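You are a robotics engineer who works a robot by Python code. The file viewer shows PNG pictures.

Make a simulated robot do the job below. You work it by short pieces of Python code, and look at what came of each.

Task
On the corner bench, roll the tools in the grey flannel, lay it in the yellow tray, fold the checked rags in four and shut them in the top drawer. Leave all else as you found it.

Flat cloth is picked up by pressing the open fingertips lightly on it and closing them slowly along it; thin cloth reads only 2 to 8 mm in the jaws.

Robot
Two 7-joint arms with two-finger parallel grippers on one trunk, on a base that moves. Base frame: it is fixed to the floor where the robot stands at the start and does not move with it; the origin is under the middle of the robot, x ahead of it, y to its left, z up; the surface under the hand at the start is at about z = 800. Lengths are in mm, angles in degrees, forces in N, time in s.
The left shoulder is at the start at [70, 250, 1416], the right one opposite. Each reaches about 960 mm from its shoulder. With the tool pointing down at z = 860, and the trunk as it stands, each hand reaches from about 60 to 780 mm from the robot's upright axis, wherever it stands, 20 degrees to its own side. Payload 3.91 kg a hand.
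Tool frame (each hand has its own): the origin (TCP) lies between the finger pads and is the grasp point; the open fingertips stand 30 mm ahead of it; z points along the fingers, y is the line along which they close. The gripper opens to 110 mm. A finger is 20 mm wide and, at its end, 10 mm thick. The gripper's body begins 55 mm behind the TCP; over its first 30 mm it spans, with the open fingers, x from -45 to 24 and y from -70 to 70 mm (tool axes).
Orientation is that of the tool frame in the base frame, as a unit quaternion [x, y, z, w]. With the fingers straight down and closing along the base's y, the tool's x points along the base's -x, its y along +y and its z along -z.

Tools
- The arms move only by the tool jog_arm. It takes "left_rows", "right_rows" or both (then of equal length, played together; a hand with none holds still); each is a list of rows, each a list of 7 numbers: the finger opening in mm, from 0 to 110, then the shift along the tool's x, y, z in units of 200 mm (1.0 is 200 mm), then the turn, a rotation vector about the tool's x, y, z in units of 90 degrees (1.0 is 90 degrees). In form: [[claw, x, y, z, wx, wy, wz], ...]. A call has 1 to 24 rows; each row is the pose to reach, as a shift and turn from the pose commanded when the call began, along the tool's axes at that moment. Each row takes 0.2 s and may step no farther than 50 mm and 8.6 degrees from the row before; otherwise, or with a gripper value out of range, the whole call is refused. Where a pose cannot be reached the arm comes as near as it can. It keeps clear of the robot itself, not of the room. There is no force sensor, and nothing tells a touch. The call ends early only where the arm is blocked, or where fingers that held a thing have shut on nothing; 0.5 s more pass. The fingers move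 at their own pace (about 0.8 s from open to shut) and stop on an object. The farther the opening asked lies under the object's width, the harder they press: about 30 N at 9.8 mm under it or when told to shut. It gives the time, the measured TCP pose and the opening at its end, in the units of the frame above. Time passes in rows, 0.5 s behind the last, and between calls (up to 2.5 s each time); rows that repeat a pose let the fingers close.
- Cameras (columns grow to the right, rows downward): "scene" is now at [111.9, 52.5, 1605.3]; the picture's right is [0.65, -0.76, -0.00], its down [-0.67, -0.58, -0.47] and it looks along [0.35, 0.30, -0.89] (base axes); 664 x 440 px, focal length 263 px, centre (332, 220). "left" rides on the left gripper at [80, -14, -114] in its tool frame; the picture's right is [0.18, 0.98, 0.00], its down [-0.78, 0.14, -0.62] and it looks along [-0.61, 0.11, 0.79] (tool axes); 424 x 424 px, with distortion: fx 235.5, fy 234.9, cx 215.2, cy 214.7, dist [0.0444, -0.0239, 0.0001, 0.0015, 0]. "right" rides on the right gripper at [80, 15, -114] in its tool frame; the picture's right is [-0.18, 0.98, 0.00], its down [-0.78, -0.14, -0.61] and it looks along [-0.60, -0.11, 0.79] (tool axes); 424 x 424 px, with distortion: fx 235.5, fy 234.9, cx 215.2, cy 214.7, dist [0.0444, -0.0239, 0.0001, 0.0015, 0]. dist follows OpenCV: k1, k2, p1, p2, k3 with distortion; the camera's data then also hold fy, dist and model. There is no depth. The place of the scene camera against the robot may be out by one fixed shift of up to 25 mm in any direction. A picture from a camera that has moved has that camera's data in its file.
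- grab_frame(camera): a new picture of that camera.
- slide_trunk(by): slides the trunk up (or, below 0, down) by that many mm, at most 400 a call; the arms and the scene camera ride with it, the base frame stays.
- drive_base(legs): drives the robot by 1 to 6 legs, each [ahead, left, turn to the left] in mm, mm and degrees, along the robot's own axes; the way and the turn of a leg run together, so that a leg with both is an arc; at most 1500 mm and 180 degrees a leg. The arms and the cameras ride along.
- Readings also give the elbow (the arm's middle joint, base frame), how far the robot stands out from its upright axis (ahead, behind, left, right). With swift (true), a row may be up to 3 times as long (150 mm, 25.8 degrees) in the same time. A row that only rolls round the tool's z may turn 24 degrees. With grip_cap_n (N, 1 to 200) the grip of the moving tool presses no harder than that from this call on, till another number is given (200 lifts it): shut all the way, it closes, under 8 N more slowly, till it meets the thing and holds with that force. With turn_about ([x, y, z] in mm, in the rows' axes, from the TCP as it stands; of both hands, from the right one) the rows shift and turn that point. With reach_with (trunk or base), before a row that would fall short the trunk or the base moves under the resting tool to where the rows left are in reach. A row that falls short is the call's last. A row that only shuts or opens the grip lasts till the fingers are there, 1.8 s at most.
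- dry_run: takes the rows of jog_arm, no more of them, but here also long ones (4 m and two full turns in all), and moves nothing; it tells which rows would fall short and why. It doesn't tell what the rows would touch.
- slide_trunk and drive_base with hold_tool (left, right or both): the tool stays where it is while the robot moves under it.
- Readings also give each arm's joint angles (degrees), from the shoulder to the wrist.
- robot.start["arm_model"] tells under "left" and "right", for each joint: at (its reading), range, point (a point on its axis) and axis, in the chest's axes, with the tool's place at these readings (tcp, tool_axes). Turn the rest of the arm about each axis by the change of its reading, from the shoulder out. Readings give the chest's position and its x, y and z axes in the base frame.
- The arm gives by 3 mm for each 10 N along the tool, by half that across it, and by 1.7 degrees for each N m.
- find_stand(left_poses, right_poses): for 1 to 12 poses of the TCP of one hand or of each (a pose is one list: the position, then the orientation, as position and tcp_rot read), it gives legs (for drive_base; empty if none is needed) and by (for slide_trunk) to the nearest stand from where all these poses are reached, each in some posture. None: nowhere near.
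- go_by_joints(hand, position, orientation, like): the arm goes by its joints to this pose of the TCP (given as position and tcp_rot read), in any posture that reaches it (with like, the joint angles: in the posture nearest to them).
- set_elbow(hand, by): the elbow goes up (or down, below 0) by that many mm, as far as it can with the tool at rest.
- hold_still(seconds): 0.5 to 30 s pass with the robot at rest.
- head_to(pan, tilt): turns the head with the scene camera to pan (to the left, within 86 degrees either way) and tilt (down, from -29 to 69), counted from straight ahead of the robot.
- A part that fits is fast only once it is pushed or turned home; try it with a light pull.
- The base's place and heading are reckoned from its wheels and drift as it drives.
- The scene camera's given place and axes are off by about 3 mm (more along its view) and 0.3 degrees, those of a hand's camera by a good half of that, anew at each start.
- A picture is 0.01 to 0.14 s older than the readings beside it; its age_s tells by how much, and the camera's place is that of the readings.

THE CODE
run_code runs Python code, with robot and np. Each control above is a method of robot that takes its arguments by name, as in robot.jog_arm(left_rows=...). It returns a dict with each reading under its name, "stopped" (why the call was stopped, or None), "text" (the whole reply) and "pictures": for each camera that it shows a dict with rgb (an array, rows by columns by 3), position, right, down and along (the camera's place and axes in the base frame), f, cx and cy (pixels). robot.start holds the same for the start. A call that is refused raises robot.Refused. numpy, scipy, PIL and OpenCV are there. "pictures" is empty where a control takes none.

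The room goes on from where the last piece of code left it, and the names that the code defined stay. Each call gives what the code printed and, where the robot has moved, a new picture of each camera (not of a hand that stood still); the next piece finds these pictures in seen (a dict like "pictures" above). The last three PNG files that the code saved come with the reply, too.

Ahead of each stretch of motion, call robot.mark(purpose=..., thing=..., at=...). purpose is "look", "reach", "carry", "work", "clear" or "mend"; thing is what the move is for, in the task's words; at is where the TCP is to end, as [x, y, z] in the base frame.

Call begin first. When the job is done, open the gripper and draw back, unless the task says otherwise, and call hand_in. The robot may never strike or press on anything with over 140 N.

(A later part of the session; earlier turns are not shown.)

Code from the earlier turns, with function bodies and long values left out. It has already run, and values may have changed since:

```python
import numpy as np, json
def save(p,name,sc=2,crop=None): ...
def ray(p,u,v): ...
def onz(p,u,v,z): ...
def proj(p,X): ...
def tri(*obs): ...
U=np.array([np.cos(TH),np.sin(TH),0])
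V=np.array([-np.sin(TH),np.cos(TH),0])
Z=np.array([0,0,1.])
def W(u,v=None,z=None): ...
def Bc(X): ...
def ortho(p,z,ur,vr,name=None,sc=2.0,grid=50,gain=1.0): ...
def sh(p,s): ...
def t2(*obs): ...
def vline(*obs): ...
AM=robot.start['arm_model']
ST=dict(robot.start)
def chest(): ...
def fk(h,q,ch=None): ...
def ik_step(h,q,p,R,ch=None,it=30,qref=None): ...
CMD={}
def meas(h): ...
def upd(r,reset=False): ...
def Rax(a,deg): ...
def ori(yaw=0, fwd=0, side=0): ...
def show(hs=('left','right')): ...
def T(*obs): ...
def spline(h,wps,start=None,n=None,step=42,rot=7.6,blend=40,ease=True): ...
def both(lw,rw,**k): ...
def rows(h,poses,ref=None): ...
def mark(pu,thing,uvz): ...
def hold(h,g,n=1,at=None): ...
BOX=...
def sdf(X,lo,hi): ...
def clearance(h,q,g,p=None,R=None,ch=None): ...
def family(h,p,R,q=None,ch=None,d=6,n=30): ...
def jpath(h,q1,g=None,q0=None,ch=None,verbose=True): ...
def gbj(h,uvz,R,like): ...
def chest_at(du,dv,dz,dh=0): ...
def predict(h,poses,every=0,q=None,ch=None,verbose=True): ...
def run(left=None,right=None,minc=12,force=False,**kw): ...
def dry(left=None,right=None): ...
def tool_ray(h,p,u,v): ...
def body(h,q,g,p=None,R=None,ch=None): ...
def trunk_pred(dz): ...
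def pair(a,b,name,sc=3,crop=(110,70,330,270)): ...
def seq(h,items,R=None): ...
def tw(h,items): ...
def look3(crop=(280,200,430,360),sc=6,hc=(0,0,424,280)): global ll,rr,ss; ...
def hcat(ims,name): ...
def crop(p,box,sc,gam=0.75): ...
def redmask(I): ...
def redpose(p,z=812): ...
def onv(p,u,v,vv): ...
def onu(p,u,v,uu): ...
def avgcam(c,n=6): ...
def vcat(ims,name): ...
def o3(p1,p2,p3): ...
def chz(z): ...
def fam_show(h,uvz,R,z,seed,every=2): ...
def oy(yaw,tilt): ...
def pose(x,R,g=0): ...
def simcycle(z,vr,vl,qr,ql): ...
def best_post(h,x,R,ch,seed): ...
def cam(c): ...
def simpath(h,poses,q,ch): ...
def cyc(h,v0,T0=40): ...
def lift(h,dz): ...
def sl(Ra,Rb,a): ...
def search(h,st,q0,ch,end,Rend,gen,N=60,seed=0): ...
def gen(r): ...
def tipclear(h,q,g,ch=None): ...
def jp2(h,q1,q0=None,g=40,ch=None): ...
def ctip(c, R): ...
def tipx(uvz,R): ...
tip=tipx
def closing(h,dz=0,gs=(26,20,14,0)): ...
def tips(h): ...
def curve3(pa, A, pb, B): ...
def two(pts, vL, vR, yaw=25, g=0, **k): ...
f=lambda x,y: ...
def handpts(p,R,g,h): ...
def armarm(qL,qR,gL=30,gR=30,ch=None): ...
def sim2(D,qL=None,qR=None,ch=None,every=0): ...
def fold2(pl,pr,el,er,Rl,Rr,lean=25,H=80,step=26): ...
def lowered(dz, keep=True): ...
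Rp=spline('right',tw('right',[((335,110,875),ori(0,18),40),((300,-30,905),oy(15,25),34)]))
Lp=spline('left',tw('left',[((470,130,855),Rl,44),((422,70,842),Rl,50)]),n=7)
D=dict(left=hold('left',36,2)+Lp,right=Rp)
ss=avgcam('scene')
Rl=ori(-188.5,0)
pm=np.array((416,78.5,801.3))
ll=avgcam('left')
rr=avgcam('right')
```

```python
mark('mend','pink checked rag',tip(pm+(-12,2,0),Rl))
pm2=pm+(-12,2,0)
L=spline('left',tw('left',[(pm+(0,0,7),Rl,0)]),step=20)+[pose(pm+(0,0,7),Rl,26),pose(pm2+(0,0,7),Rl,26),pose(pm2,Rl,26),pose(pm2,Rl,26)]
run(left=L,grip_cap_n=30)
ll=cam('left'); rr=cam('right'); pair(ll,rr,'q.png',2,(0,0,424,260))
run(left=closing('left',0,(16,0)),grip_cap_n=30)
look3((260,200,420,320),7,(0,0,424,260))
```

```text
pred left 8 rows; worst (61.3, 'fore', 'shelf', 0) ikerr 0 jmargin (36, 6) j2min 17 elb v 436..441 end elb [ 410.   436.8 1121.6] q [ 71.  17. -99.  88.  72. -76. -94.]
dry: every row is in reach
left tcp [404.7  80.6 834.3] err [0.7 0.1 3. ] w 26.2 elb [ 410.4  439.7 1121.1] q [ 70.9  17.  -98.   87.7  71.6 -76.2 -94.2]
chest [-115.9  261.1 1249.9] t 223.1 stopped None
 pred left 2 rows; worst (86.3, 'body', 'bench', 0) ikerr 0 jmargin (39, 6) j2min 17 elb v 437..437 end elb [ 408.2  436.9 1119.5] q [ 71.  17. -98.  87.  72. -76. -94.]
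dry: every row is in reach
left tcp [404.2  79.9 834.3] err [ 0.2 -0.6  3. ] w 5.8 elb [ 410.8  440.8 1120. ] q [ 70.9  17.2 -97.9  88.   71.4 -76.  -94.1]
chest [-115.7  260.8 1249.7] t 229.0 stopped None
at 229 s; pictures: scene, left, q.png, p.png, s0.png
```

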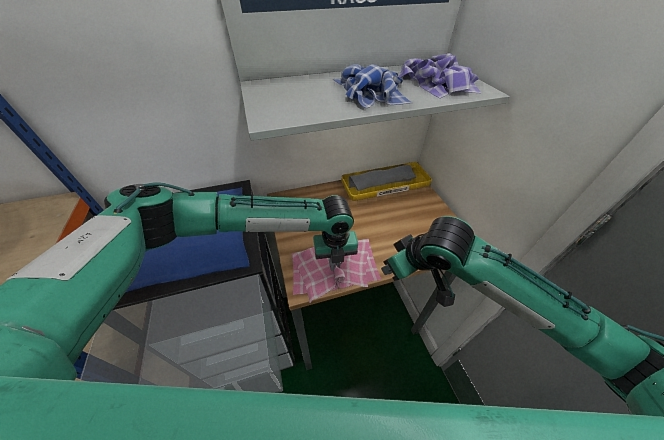

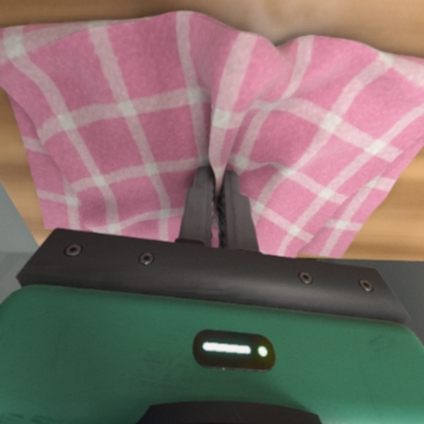

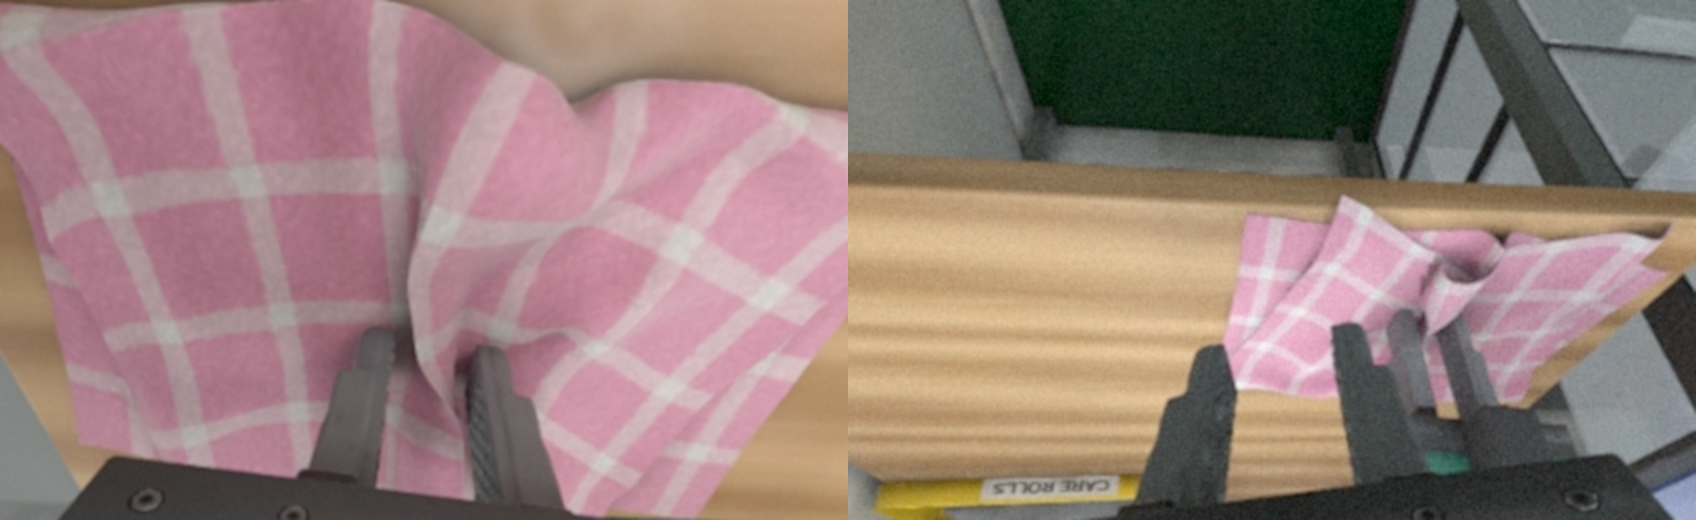

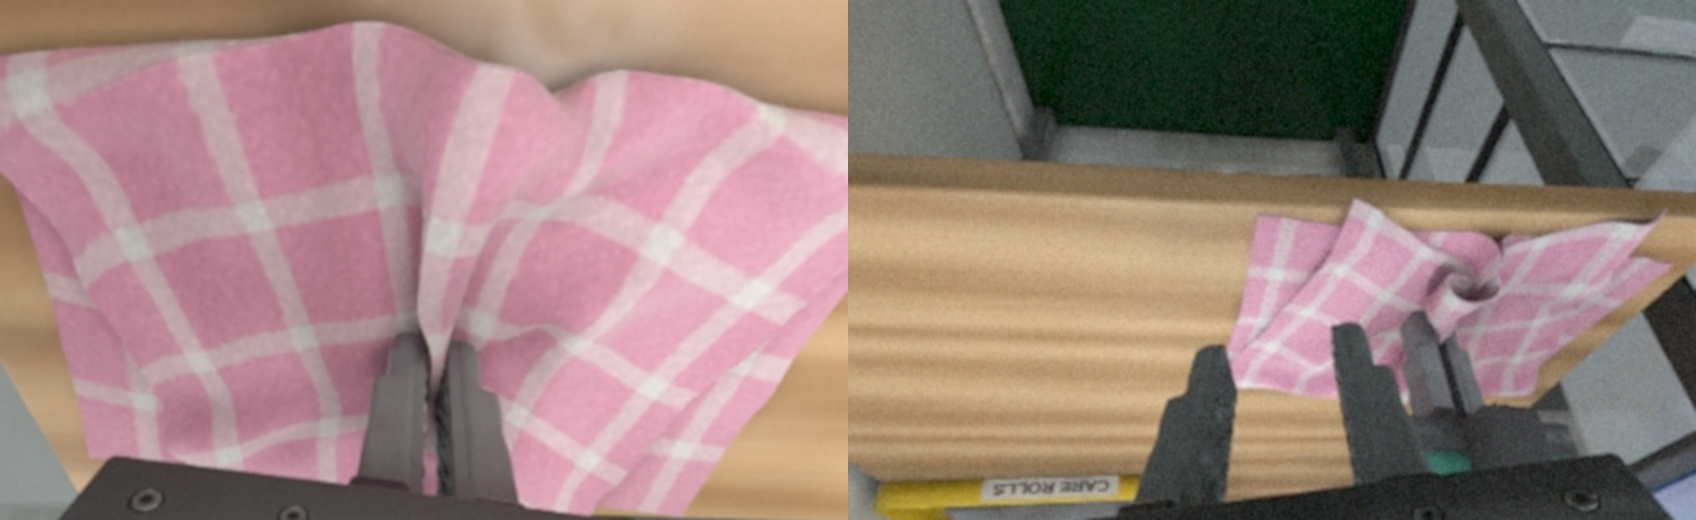

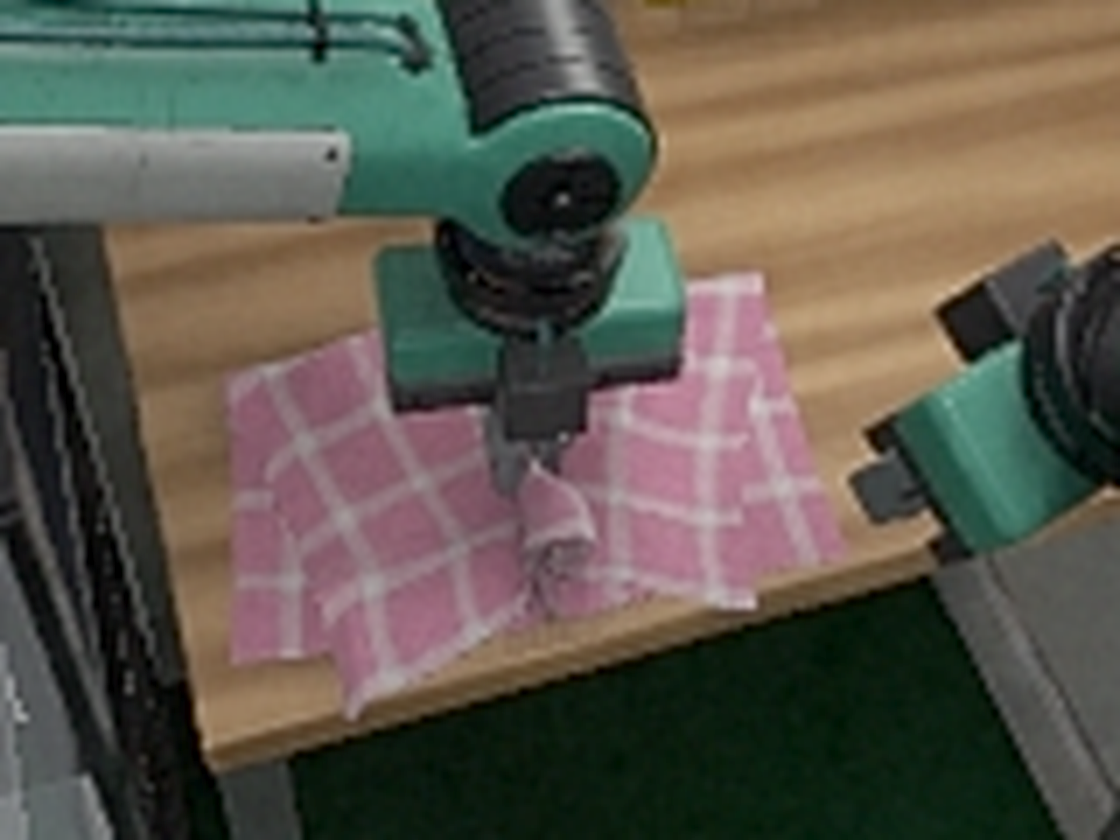

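```python
mark('work','pink checked rag',tip(pm2+(-30,0,150),Rl))
run(left=spline('left',tw('left',[(pm2+(-3,0,75),Rl,0)]),step=24))
look3((260,190,420,320),7,(0,0,424,260))
```

```text
pred left 5 rows; worst (56.1, 'fore', 'shelf', 4) ikerr 0 jmargin (33, 6) j2min 17 elb v 439..445 end elb [ 420.2  444.9 1156.9] q [ 76.  19. -95.  94.  76. -82. -92.]
dry: every row is in reach
left tcp [401.7  80.7 905.7] err [ 0.7  0.2 -0.6] w 2.9 elb [ 422.2  447.6 1158.2] q [ 76.4  18.7 -95.2  93.8  76.2 -81.3 -91.9]
chest [-115.   260.5 1249.5] t 230.4 stopped None
at 231 s; pictures: scene, left, p.png, s0.png
```

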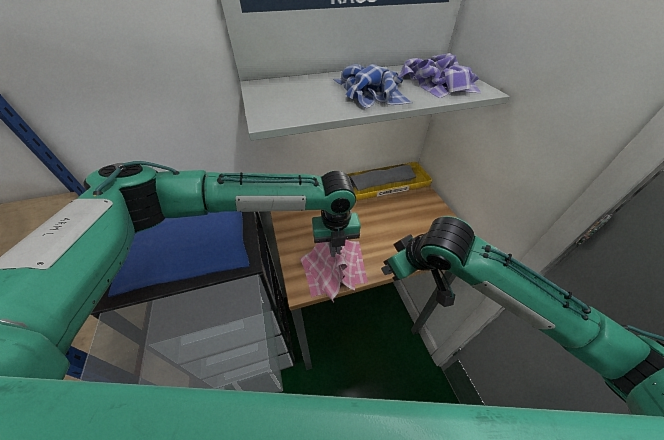

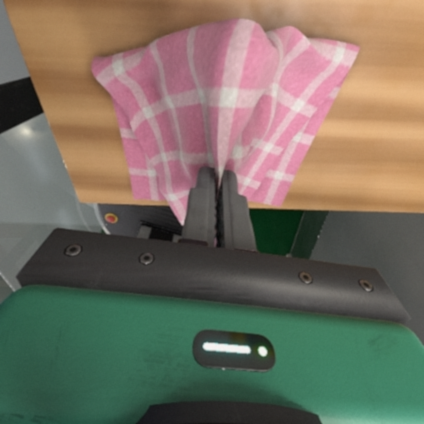

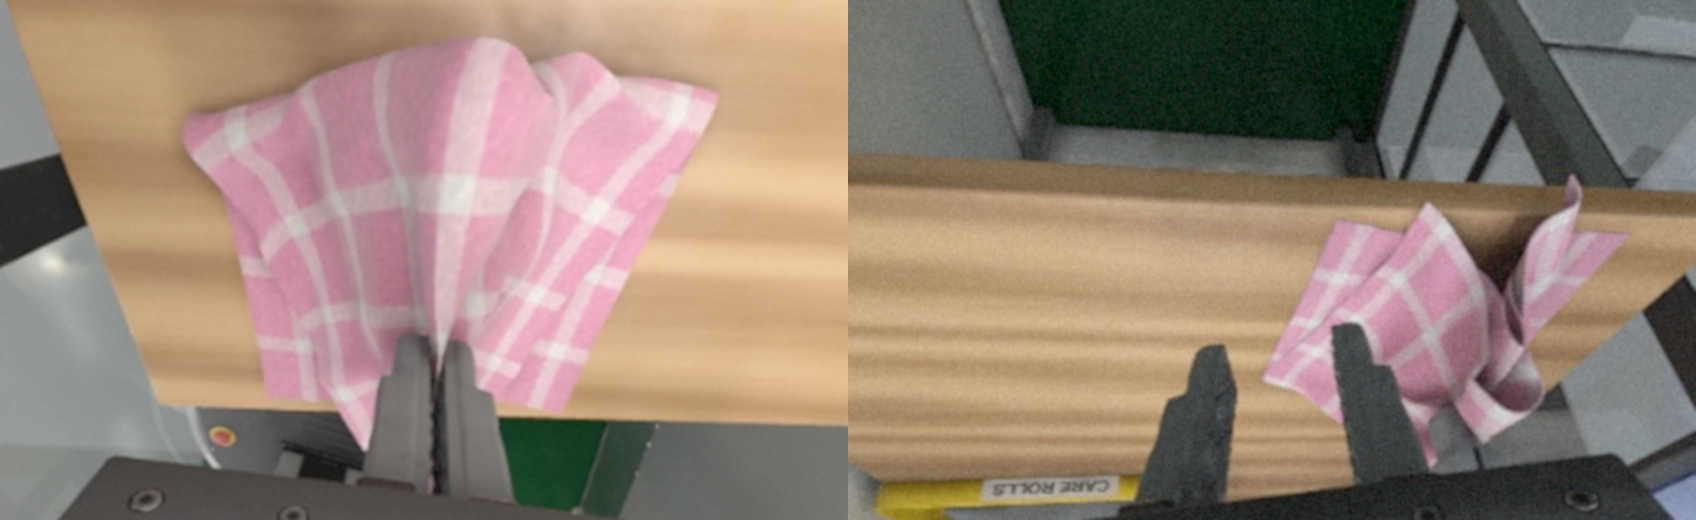

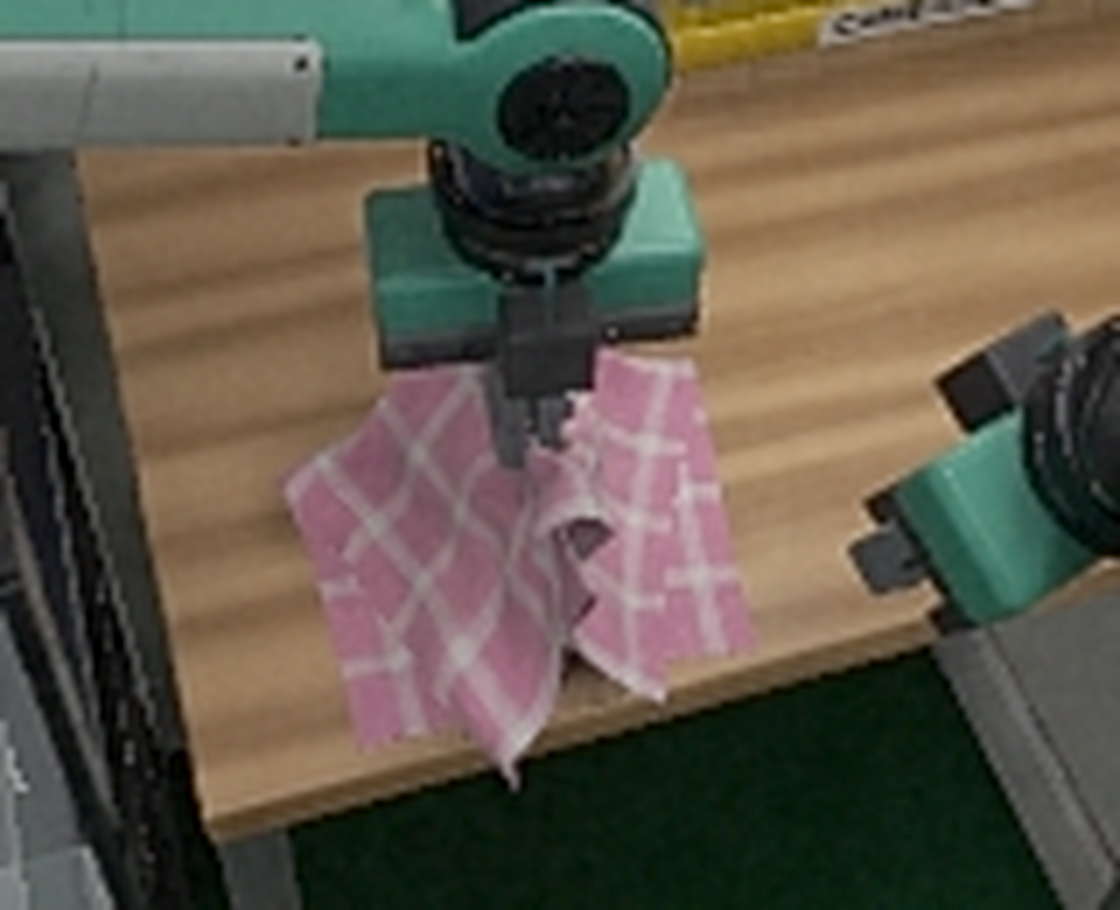

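```python
rr=avgcam('right'); ss=avgcam('scene',10)
hcat([crop(rr,(280,80,400,245),6,0.8),crop(ss,(318,240,358,305),15,0.7)],'a.png')
ortho(ss,802,(290,540),(-90,240),'o.png',sc=3,grid=20)
```

```text
at 231 s; pictures: a.png, o.png
```

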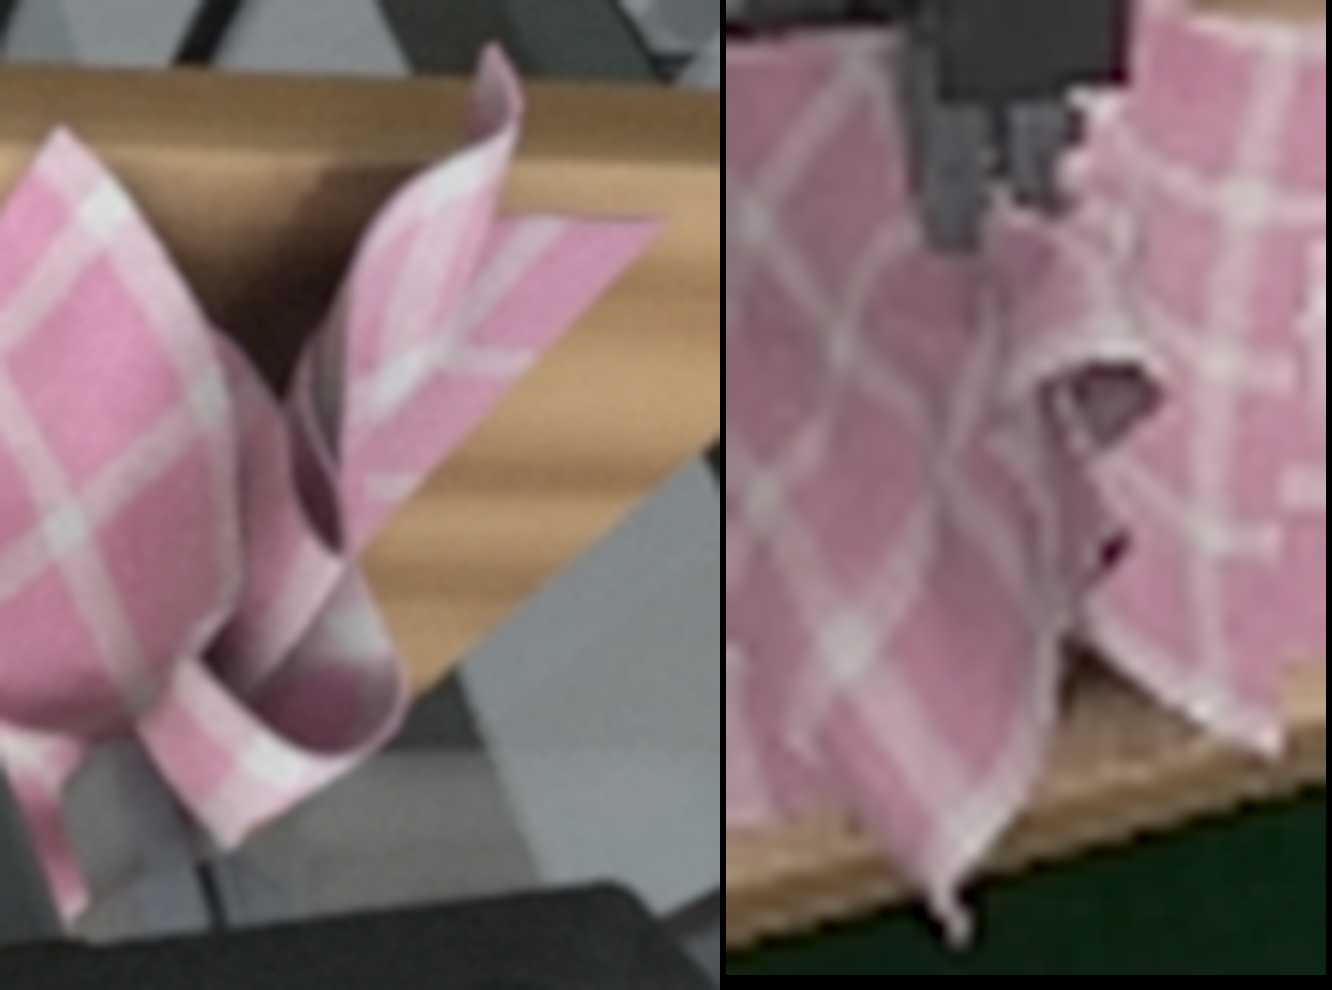

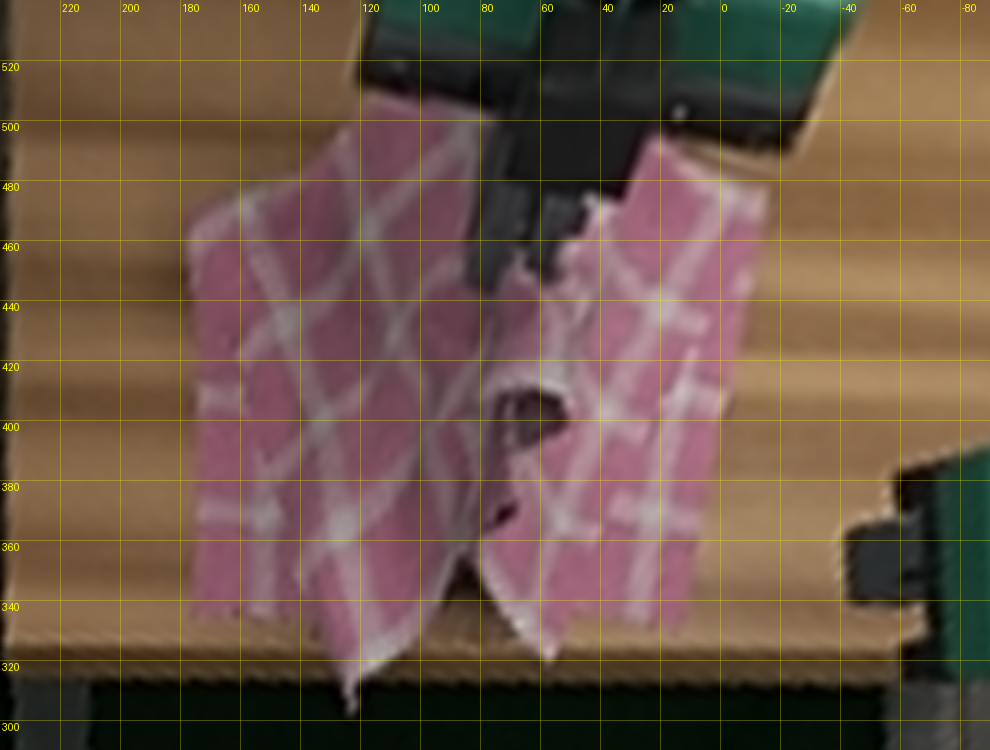

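```python
run(left=spline('left',tw('left',[(pm2+(-10,4,125),Rl,0),(pm2+(-45,25,175),Rl,0)]),step=26))
look3((250,160,410,300),7,(0,0,424,300))
```

```text
pred left 6 rows; worst (45.2, 'fore', 'shelf', 2) ikerr 0 jmargin (26, 6) j2min 19 elb v 446..467 end elb [ 430.4  466.5 1206.7] q [ 83.  22. -90. 107.  83. -89. -84.]
dry: every row is in reach
left tcp [ 359.6  105.  1005.2] err [ 0.6 -0.5 -1.1] w 2.9 elb [ 430.8  470.4 1207. ] q [ 83.2  22.3 -90.5 106.9  82.8 -88.8 -84. ]
chest [-114.9  260.8 1251.5] t 232.2 stopped None
at 232 s; pictures: scene, left, p.png, s0.png
```

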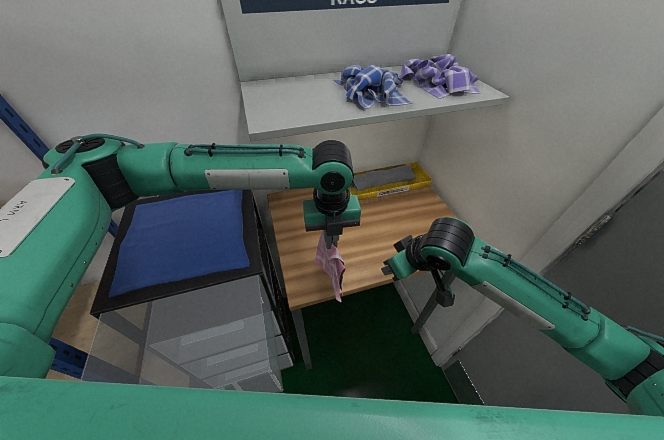

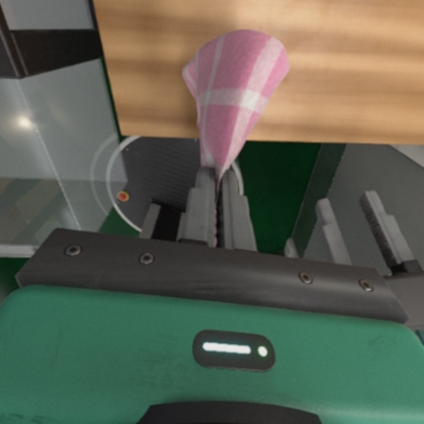

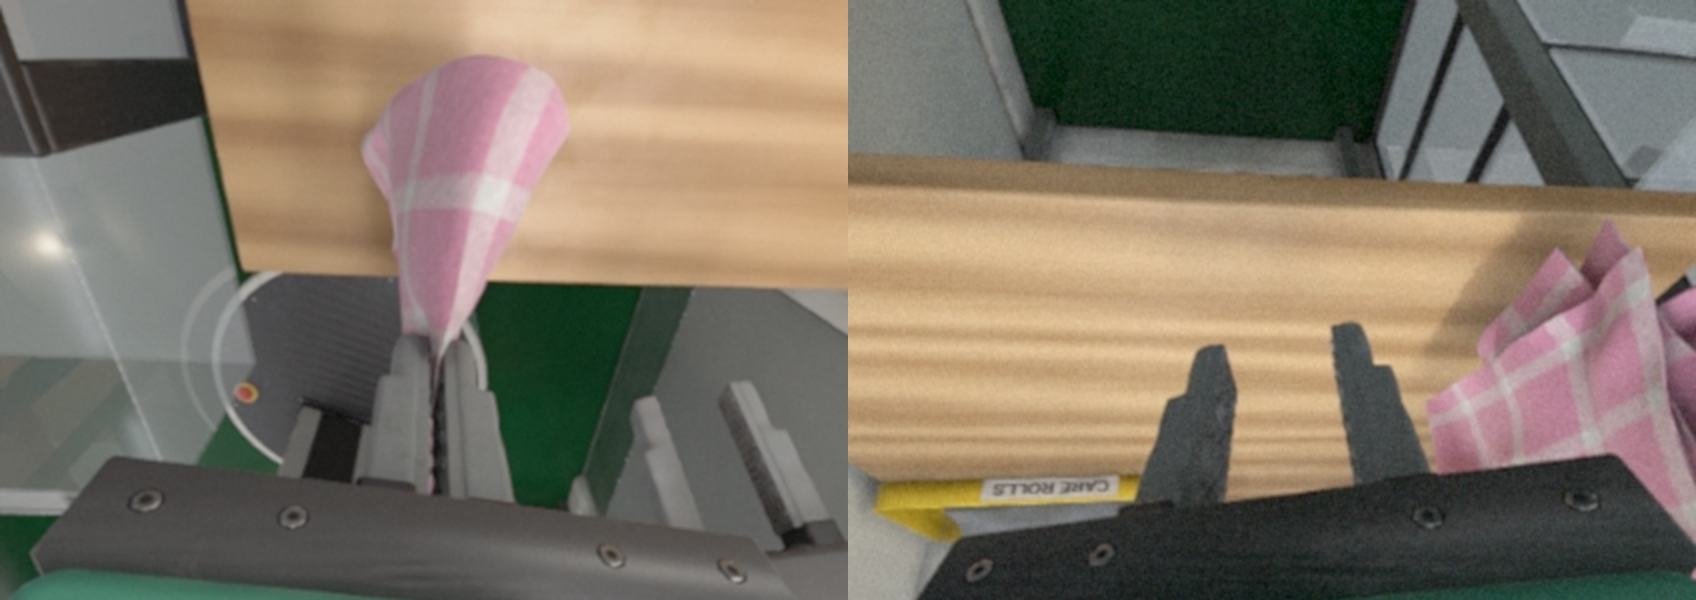

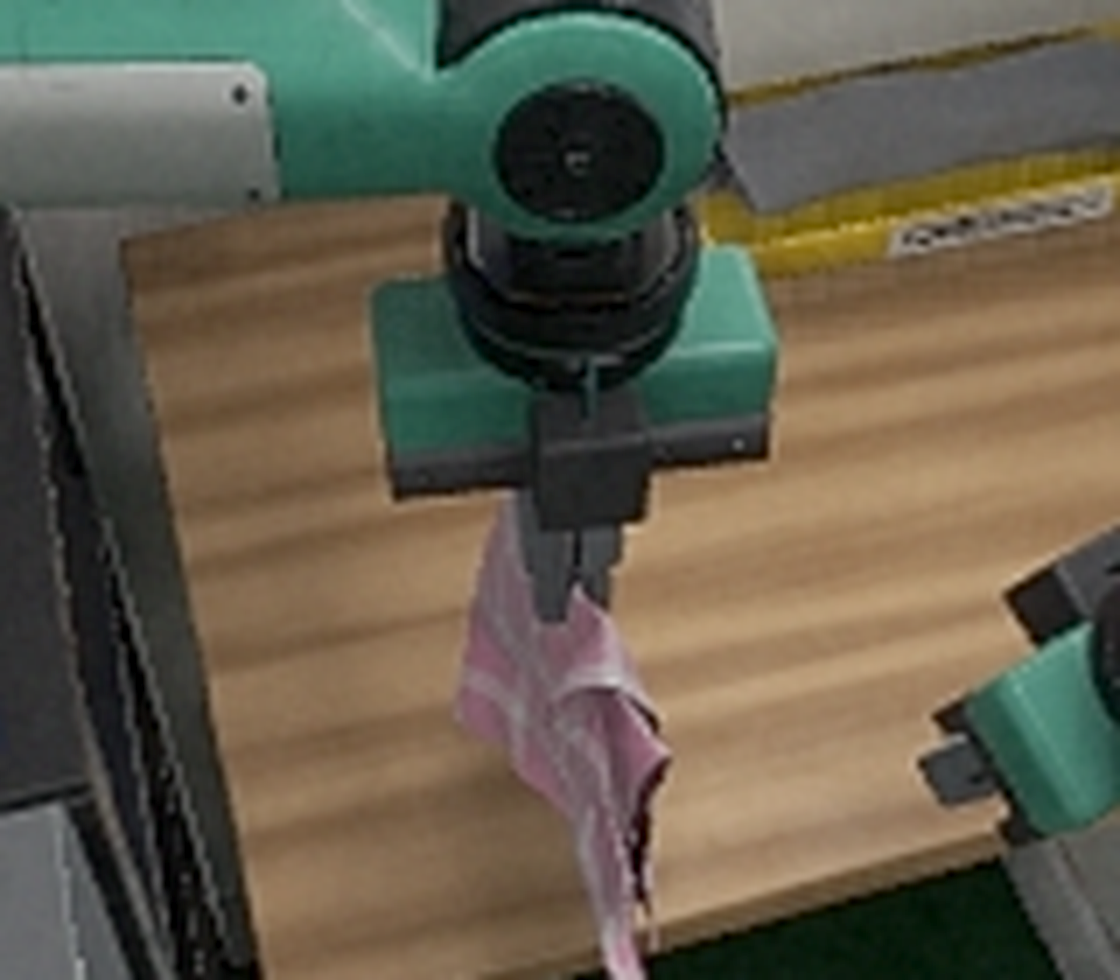

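```python
c0,C0=chest(); qL0=np.array(ST['left_joint angles'])
BOX['drFloor']=((170,286,600),(780,652,672))
BOX['cab']=((398,278,0),(795,660,890))
Rd=ori(-180,0)
for dz in (100,170,240):
    ch=chz(c0[2]+dz); st=lift('left',dz)
    for name,wps in (('toL',[((290,230,1040),Rd),((268,370,1030),Rd),((268,340,830),Rd),((268,480,690),Rd)]),('toR',[((290,230,1040),Rd),((268,560,1020),Rd),((268,580,830),Rd),((268,440,690),Rd)])):
        ps=spline('left',tw('left',wps),start=st); print(dz,name,end=' '); predict('left',ps,q=qL0,ch=ch)
ss=avgcam('scene'); crop(ss,(60,170,330,400),4,0.8).save('s0.png')
```

```text
100 toL  pred left 18 rows; worst (-46.5, 'upper', 'rack', 7) ikerr 0 jmargin (1, 4) j2min 25 elb v 485..725 end elb [ 293.5  725.  1187. ] q [  46.   58. -116.  106.   34.  -45.  -81.]
100 toR  pred left 22 rows; worst (-60.3, 'upper', 'rack', 7) ikerr 22 jmargin (0, 3) j2min 25 elb v 485..863 end elb [ 354.4  653.3 1200. ] q [  60.   47. -135.  105.   33.  -42.  -64.]
170 toL  pred left 19 rows; worst (-36.3, 'upper', 'rack', 8) ikerr 0 jmargin (6, 4) j2min 24 elb v 482..710 end elb [ 295.5  689.6 1214.8] q [  41.   50. -117.   93.   32.  -38.  -79.]
170 toR  pred left 23 rows; worst (-45.0, 'upper', 'rack', 8) ikerr 0 jmargin (3, 4) j2min 24 elb v 482..851 end elb [ 308.7  661.5 1204.4] q [  43.   46. -118.   93.   34.  -40.  -76.]
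240 toL  pred left 20 rows; worst (-21.4, 'upper', 'rack', 9) ikerr 0 jmargin (13, 4) j2min 24 elb v 479..695 end elb [ 286.5  649.4 1239.9] q [  37.   42. -118.   78.   34.  -30.  -79.]
240 toR  pred left 24 rows; worst (-54.2, 'upper', 'rack', 9) ikerr 0 jmargin (10, 4) j2min 24 elb v 479..832 end elb [ 293.8  624.4 1231. ] q [  38.   38. -118.   77.   35.  -33.  -77.]
at 234 s; pictures: s0.png
```

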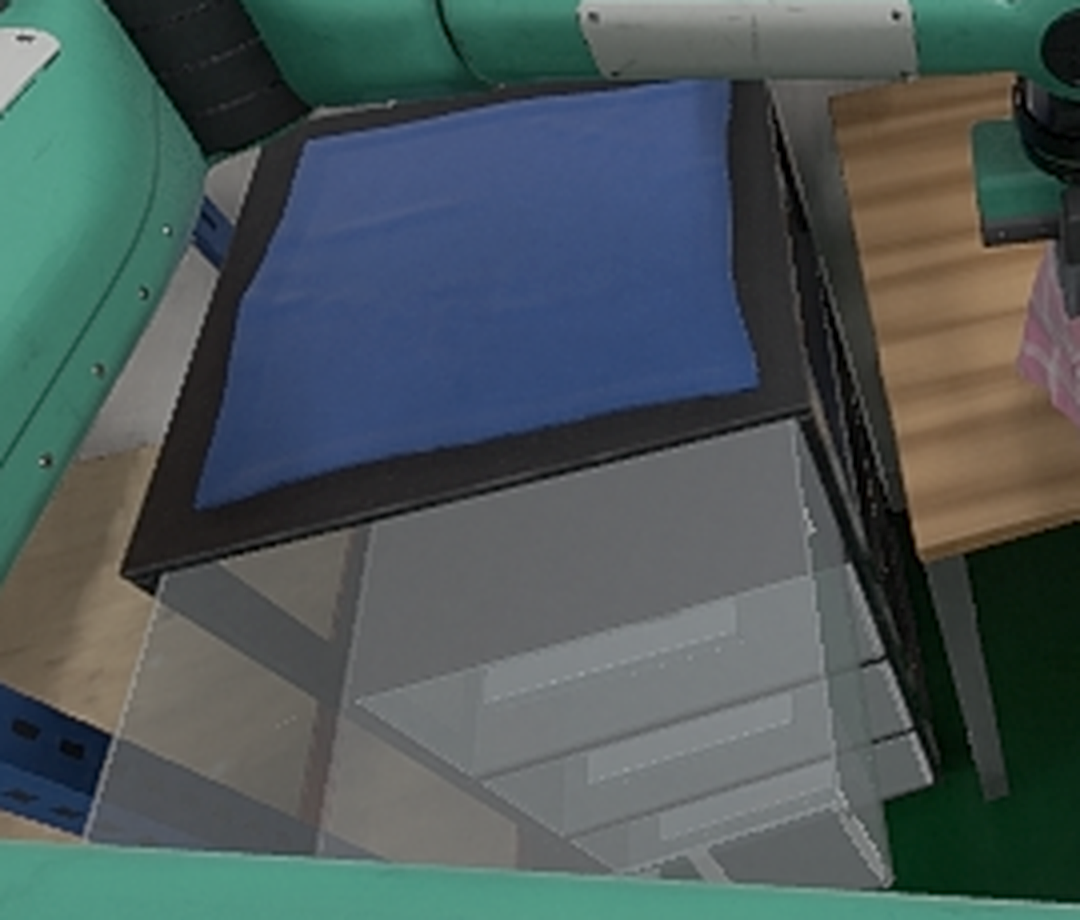

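```python
def elb_to(h,q,p,R,ch,dz):
    F=family(h,p,R,q=q,ch=ch,d=3,n=30); z0=fk(h,q,ch)[2][3][2]
    return min(F,key=lambda f:abs(fk(h,f,ch)[2][3][2]-z0-dz)+0.2*np.abs(f-q).max())
for dz in (170,240):
  ch=chz(c0[2]+dz)
  for holdt in (0,1):
    if holdt:
        q=qL0.copy(); st=(CMD['left'][0],CMD['left'][1],0)
        for a in np.linspace(0,1,6)[1:]: q,_=ik_step('left',q,*CMD['left'],chz(c0[2]+dz*a))
    else: q=qL0; st=lift('left',dz)
    for de in (0,-60,-120):
        q1=elb_to('left',q,st[0],st[1],ch,de) if de else q
        for name,wps in (('toL',[((280,220,1030),Rd),((268,335,1020),Rd),((268,335,830),Rd),((268,470,690),Rd)]),('toR',[((280,220,1030),Rd),((268,380,1020),Rd),((268,590,850),Rd),((268,450,690),Rd)])):
            ps=spline('left',tw('left',wps),start=st); r=simpath('left',ps,q1,ch)
            qq=q1; cr=1e9
            for p,R,g in ps:
                qq,_=ik_step('left',qq,p,R,ch); cr=min(cr,sdf(Bc(fk('left',qq,ch)[2][3])[None],*BOX['rack'])[0]-66)
            print(dz,holdt,de,name,r[:4],'rack',round(cr),np.round(r[4]))
```

```text
170 0 0 toL (10, 4, -2, 0) rack -2 [  42.   49. -117.   92.   33.  -38.  -79.]
170 0 0 toR (6, 4, -57, 0) rack -57 [  42.   47. -116.   92.   34.  -40.  -78.]
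170 0 -60 toL (10, 4, -19, 0) rack -19 [  33.   51. -103.   92.   34.  -42.  -88.]
170 0 -60 toR (6, 4, -38, 0) rack -38 [  33.   49. -103.   92.   34.  -44.  -87.]
170 0 -120 toL (7, 6, -13, 0) rack -13 [ 20.  52. -85.  92.  34. -47. -98.]
170 0 -120 toR (6, 4, -22, 0) rack -22 [ 19.  50. -83.  92.  33. -49. -98.]
170 1 0 toL (10, 4, -2, 0) rack -3 [  42.   49. -117.   92.   33.  -38.  -79.]
170 1 0 toR (6, 4, -57, 0) rack -57 [  42.   47. -116.   92.   34.  -40.  -78.]
170 1 -60 toL (10, 4, -22, 0) rack -22 [ 30.  52. -99.  92.  34. -43. -90.]
170 1 -60 toR (6, 4, -34, 0) rack -35 [ 30.  50. -98.  92.  34. -45. -90.]
170 1 -120 toL (10, 4, -3, 0) rack -3 [  16.   51.  -79.   92.   33.  -48. -101.]
170 1 -120 toR (6, 4, -11, 0) rack -11 [  15.   49.  -77.   92.   33.  -51. -102.]
240 0 0 toL (17, 4, 12, 0) rack 12 [  37.   41. -118.   77.   35.  -30.  -79.]
240 0 0 toR (14, 4, -48, 0) rack -48 [  37.   39. -117.   77.   36.  -32.  -79.]
240 0 -60 toL (17, 4, -8, 0) rack -8 [  30.   43. -105.   77.   36.  -34.  -89.]
240 0 -60 toR (14, 4, -37, 0) rack -37 [  30.   41. -104.   77.   36.  -36.  -89.]
240 0 -120 toL (7, 6, -2, 0) rack -2 [  19.   44.  -87.   77.   35.  -39. -100.]
240 0 -120 toR (7, 6, -11, 0) rack -11 [  19.   42.  -86.   77.   34.  -41. -100.]
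240 1 0 toL (17, 4, 12, 0) rack 12 [  37.   41. -117.   77.   35.  -30.  -80.]
240 1 0 toR (14, 4, -48, 0) rack -48 [  37.   39. -117.   77.   36.  -32.  -79.]
240 1 -60 toL (17, 4, -10, 0) rack -10 [  27.   44. -100.   77.   36.  -35.  -92.]
240 1 -60 toR (14, 4, -28, 0) rack -28 [ 27.  42. -99.  77.  35. -37. -92.]
240 1 -120 toL (17, 4, 18, 0) rack 18 [  13.   43.  -77.   77.   34.  -42. -107.]
240 1 -120 toR (14, 4, 13, 0) rack 13 [  12.   41.  -75.   77.   33.  -44. -107.]
at 234 s; pictures: none, as the robot has not moved
```

```python
def stand(du,dv,z,dh=0): return (np.array([c0[0],c0[1],z])+du*U+dv*V,Rax(Z,dh)@C0)
def rackclr(ps,q,ch):
    cr=1e9
    for p,R,g in ps:
        q,_=ik_step('left',q,p,R,ch); cr=min(cr,sdf(Bc(fk('left',q,ch)[2][3])[None],*BOX['rack'])[0]-66)
    return round(cr)
for du,dv in ((-90,0),(-130,0),(-130,-30),(-170,0)):
  for z in (1400,1480):
    ch=stand(du,dv,z); st=(CMD['left'][0]+du*U+dv*V+np.array([0,0,z-c0[2]]),CMD['left'][1],0)
    for name,wps in (('toL',[((268,260,1030),Rd),((268,335,1020),Rd),((268,335,830),Rd),((268,470,690),Rd)]),('toR',[((268,260,1030),Rd),((268,380,1020),Rd),((268,590,850),Rd),((268,450,690),Rd)])):
        ps=spline('left',tw('left',wps),start=st); r=simpath('left',ps,qL0,ch)
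        print(du,dv,z,name,r[:4],'rack',rackclr(ps,qL0,ch),np.round(r[4]))
```

```text
-90 0 1400 toL (20, 4, 14, 0) rack 14 [  46.   50. -111.   86.   50.  -38.  -98.]
-90 0 1400 toR (16, 4, 13, 0) rack 13 [  46.   49. -111.   86.   50.  -40.  -97.]
-90 0 1480 toL (27, 4, 22, 0) rack 25 [  40.   41. -112.   69.   55.  -30. -103.]
-90 0 1480 toR (24, 4, 18, 0) rack 19 [  41.   39. -112.   69.   55.  -31. -101.]
-130 0 1400 toL (25, 4, 22, 0) rack 46 [  47.   49. -108.   81.   58.  -38. -107.]
-130 0 1400 toR (23, 4, 22, 0) rack 47 [  47.   47. -109.   81.   57.  -39. -105.]
-130 0 1480 toL (28, 6, 21, 0) rack 54 [  41.   39. -109.   63.   65.  -30. -115.]
-130 0 1480 toR (28, 6, 22, 0) rack 51 [  41.   38. -110.   63.   64.  -31. -113.]
-130 -30 1400 toL (24, 4, 20, 0) rack 62 [  46.   52. -109.   81.   59.  -36. -110.]
-130 -30 1400 toR (22, 4, 22, 0) rack 61 [  47.   50. -109.   81.   59.  -37. -108.]
-130 -30 1480 toL (28, 6, 22, 0) rack 69 [  40.   42. -110.   63.   67.  -28. -118.]
-130 -30 1480 toR (28, 6, 22, 0) rack 68 [  41.   40. -110.   63.   66.  -29. -115.]
-170 0 1400 toL (27, 6, 21, 0) rack 80 [  47.   47. -106.   75.   65.  -39. -116.]
-170 0 1400 toR (27, 6, 22, 0) rack 80 [  48.   45. -107.   75.   65.  -40. -114.]
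-170 0 1480 toL (28, 6, 20, 0) rack 87 [  40.   37. -105.   55.   74.  -32. -127.]
-170 0 1480 toR (28, 6, 22, 0) rack 86 [  42.   35. -107.   55.   73.  -32. -124.]
at 234 s; pictures: none, as the robot has not moved
```

```python
def bp(h,x,R,ch,seed):
    rg=np.array(AM[h]['range']); p=W(tip(x,R)); F=family(h,p,R,q=seed,ch=ch,d=8,n=10); best=(-99,0,0,None)
    for q in F:
        m=np.minimum(q-rg[:,0],rg[:,1]-q); m[1]-=10; c=clearance(h,q,30,ch=ch)[0]
        s=min(m.min(),c/2+5)
        if s>best[0]: best=(round(s),round(m.min()),round(c),q)
    return best
sL=[65,30,-70,100,50,-85,60]; sR=[55,15,-50,90,48,-85,12]; sL2=[71,17,-98,86,72,-76,-96]
for du,dv,dh in ((-130,0,0),(-130,-30,0),(-90,0,10),(-110,-30,6)):
  print('stand',du,dv,dh)
  for z in (1330,1400):
    ch=stand(du,dv,z,dh); o=[]
    for n,h,x,R,s in (('mid','left',(415,75,801),Rd,sL2),('blueL','left',(548,-10,1205),oy(-20,20),sL),('layL','left',(531,169,938),oy(-25,30),sL),('hangL','left',(325,187,1130),oy(-25,20),sL),
                      ('blueR','right',(545,-125,1203),oy(10,20),sR),('purpL','right',(545,-225,1203),oy(-10,22),sR),('hangR','right',(319,-10,1127),oy(25,20),sR),('layR','right',(525,-28,935),oy(25,30),sR),('endR','right',(344,-18,808),oy(17,20),sR)):
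        b=bp(h,x,R,ch,s); o.append((n,)+b[1:3]+((int(b[3][3]),) if b[3] is not None else ()))
    st=(CMD['left'][0]+du*U+dv*V+np.array([0,0,z-c0[2]]),CMD['left'][1],0)
    ps=spline('left',tw('left',[((268,260,1030),Rd),((268,380,1020),Rd),((268,590,850),Rd),((268,450,690),Rd)]),start=st)
    print('  ',z,o,'drawer',simpath('left',ps,qL0,ch)[:4],rackclr(ps,qL0,ch))
```

```text
stand -130 0 0
   1330 [('mid', 21, 86, 48), ('blueL', 14, 70, 39), ('layL', 44, 26, 78), ('hangL', 27, 119, 117), ('blueR', 17, 68, 27), ('purpL', 15, 66, 17), ('hangR', 31, 40, 100), ('layR', 21, 32, 44), ('endR', 36, 80, 76)] drawer (18, 4, 22, 0) 42
   1400 [('mid', 13, 86, 32), ('blueL', 15, 70, 42), ('layL', 20, 26, 71), ('hangL', 27, 94, 116), ('blueR', 18, 68, 30), ('purpL', 20, 66, 22), ('hangR', 29, 47, 99), ('layR', 16, 32, 32), ('endR', 32, 80, 66)] drawer (23, 4, 22, 0) 47
stand -130 -30 0
   1330 [('mid', 26, 86, 54), ('blueL', 20, 70, 48), ('layL', 48, 26, 81), ('hangL', 24, 120, 120), ('blueR', 16, 68, 30), ('purpL', 19, 66, 25), ('hangR', 25, 44, 101), ('layR', 19, 32, 45), ('endR', 34, 66, 77)] drawer (17, 4, 22, 0) 58
   1400 [('mid', 20, 86, 41), ('blueL', 21, 70, 50), ('layL', 21, 26, 74), ('hangL', 24, 101, 119), ('blueR', 17, 68, 33), ('purpL', 21, 66, 28), ('hangR', 23, 50, 100), ('layR', 14, 32, 33), ('endR', 30, 80, 66)] drawer (22, 4, 22, 0) 61
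stand -90 0 10
   1330 [('mid', 8, 86, 43), ('blueL', -1, 70, 32), ('layL', 32, 26, 76), ('hangL', 29, 128, 115), ('blueR', 44, 68, 64), ('purpL', 39, 51, 60), ('hangR', 15, 30, 117), ('layR', 25, 32, 71), ('endR', 45, 80, 93)] drawer (19, 4, 22, 0) 30
   1400 [('mid', -1, 86, 23), ('blueL', 0, 70, 35), ('layL', 19, 26, 69), ('hangL', 30, 121, 114), ('blueR', 45, 66, 65), ('purpL', 34, 51, 61), ('hangR', 23, 27, 116), ('layR', 23, 32, 64), ('endR', 46, 80, 84)] drawer (23, 4, 22, 0) 37
stand -110 -30 6
   1330 [('mid', 18, 86, 51), ('blueL', 11, 70, 43), ('layL', 23, 26, 79), ('hangL', 25, 94, 118), ('blueR', 33, 68, 53), ('purpL', 36, 65, 50), ('hangR', 15, 31, 110), ('layR', 23, 32, 62), ('endR', 40, 73, 87)] drawer (18, 4, 22, 0) 53
   1400 [('mid', 11, 86, 36), ('blueL', 12, 70, 45), ('layL', 20, 26, 72), ('hangL', 26, 96, 117), ('blueR', 34, 68, 54), ('purpL', 36, 60, 52), ('hangR', 22, 29, 109), ('layR', 21, 32, 53), ('endR', 39, 71, 77)] drawer (23, 4, 22, 0) 57
at 234 s; pictures: none, as the robot has not moved
```

```python
mark('carry','pink checked rag',tip((268,450,690),Rd))
upd(robot.slide_trunk(by=110),True)
hd=np.radians(ST['robot x, y, heading'][2]+2.5); d=-110*U-25*V
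leg=[float(d[0]*np.cos(hd)+d[1]*np.sin(hd)),float(-d[0]*np.sin(hd)+d[1]*np.cos(hd)),5.0]; print(leg)
r=upd(robot.drive_base(legs=[leg],hold_tool='right'),True); show(); print(ST['robot x, y, heading']); c0,C0=chest()
ss=avgcam('scene'); crop(ss,(0,0,664,440),2,0.8).save('s0.png')
ortho(ss,800,(250,820),(-420,300),'o.png',sc=1.6,grid=50)
```

```text
[-97.29172618846306, -57.09045467737257, 5.0]
left tcp [ 264.   123.3 1114.5] err [0. 0. 0.] w 2.9 elb [ 302.8  493.2 1316.9] q [ 83.5  22.4 -90.7 107.   83.1 -88.7 -84. ]
right tcp [ 290.   -32.4 1040.5] err [0. 0. 0.] w 33.6 elb [ -61.7 -281.4 1105. ] q [ 39.3  33.7 -49.8 113.3  42.1 -86.7  26.5]
chest [-221.4  236.9 1360.3] t 238.4 stopped None
[-267.8, 193.5, -4.2]
at 239 s; pictures: scene, right, left, s0.png, o.png
```

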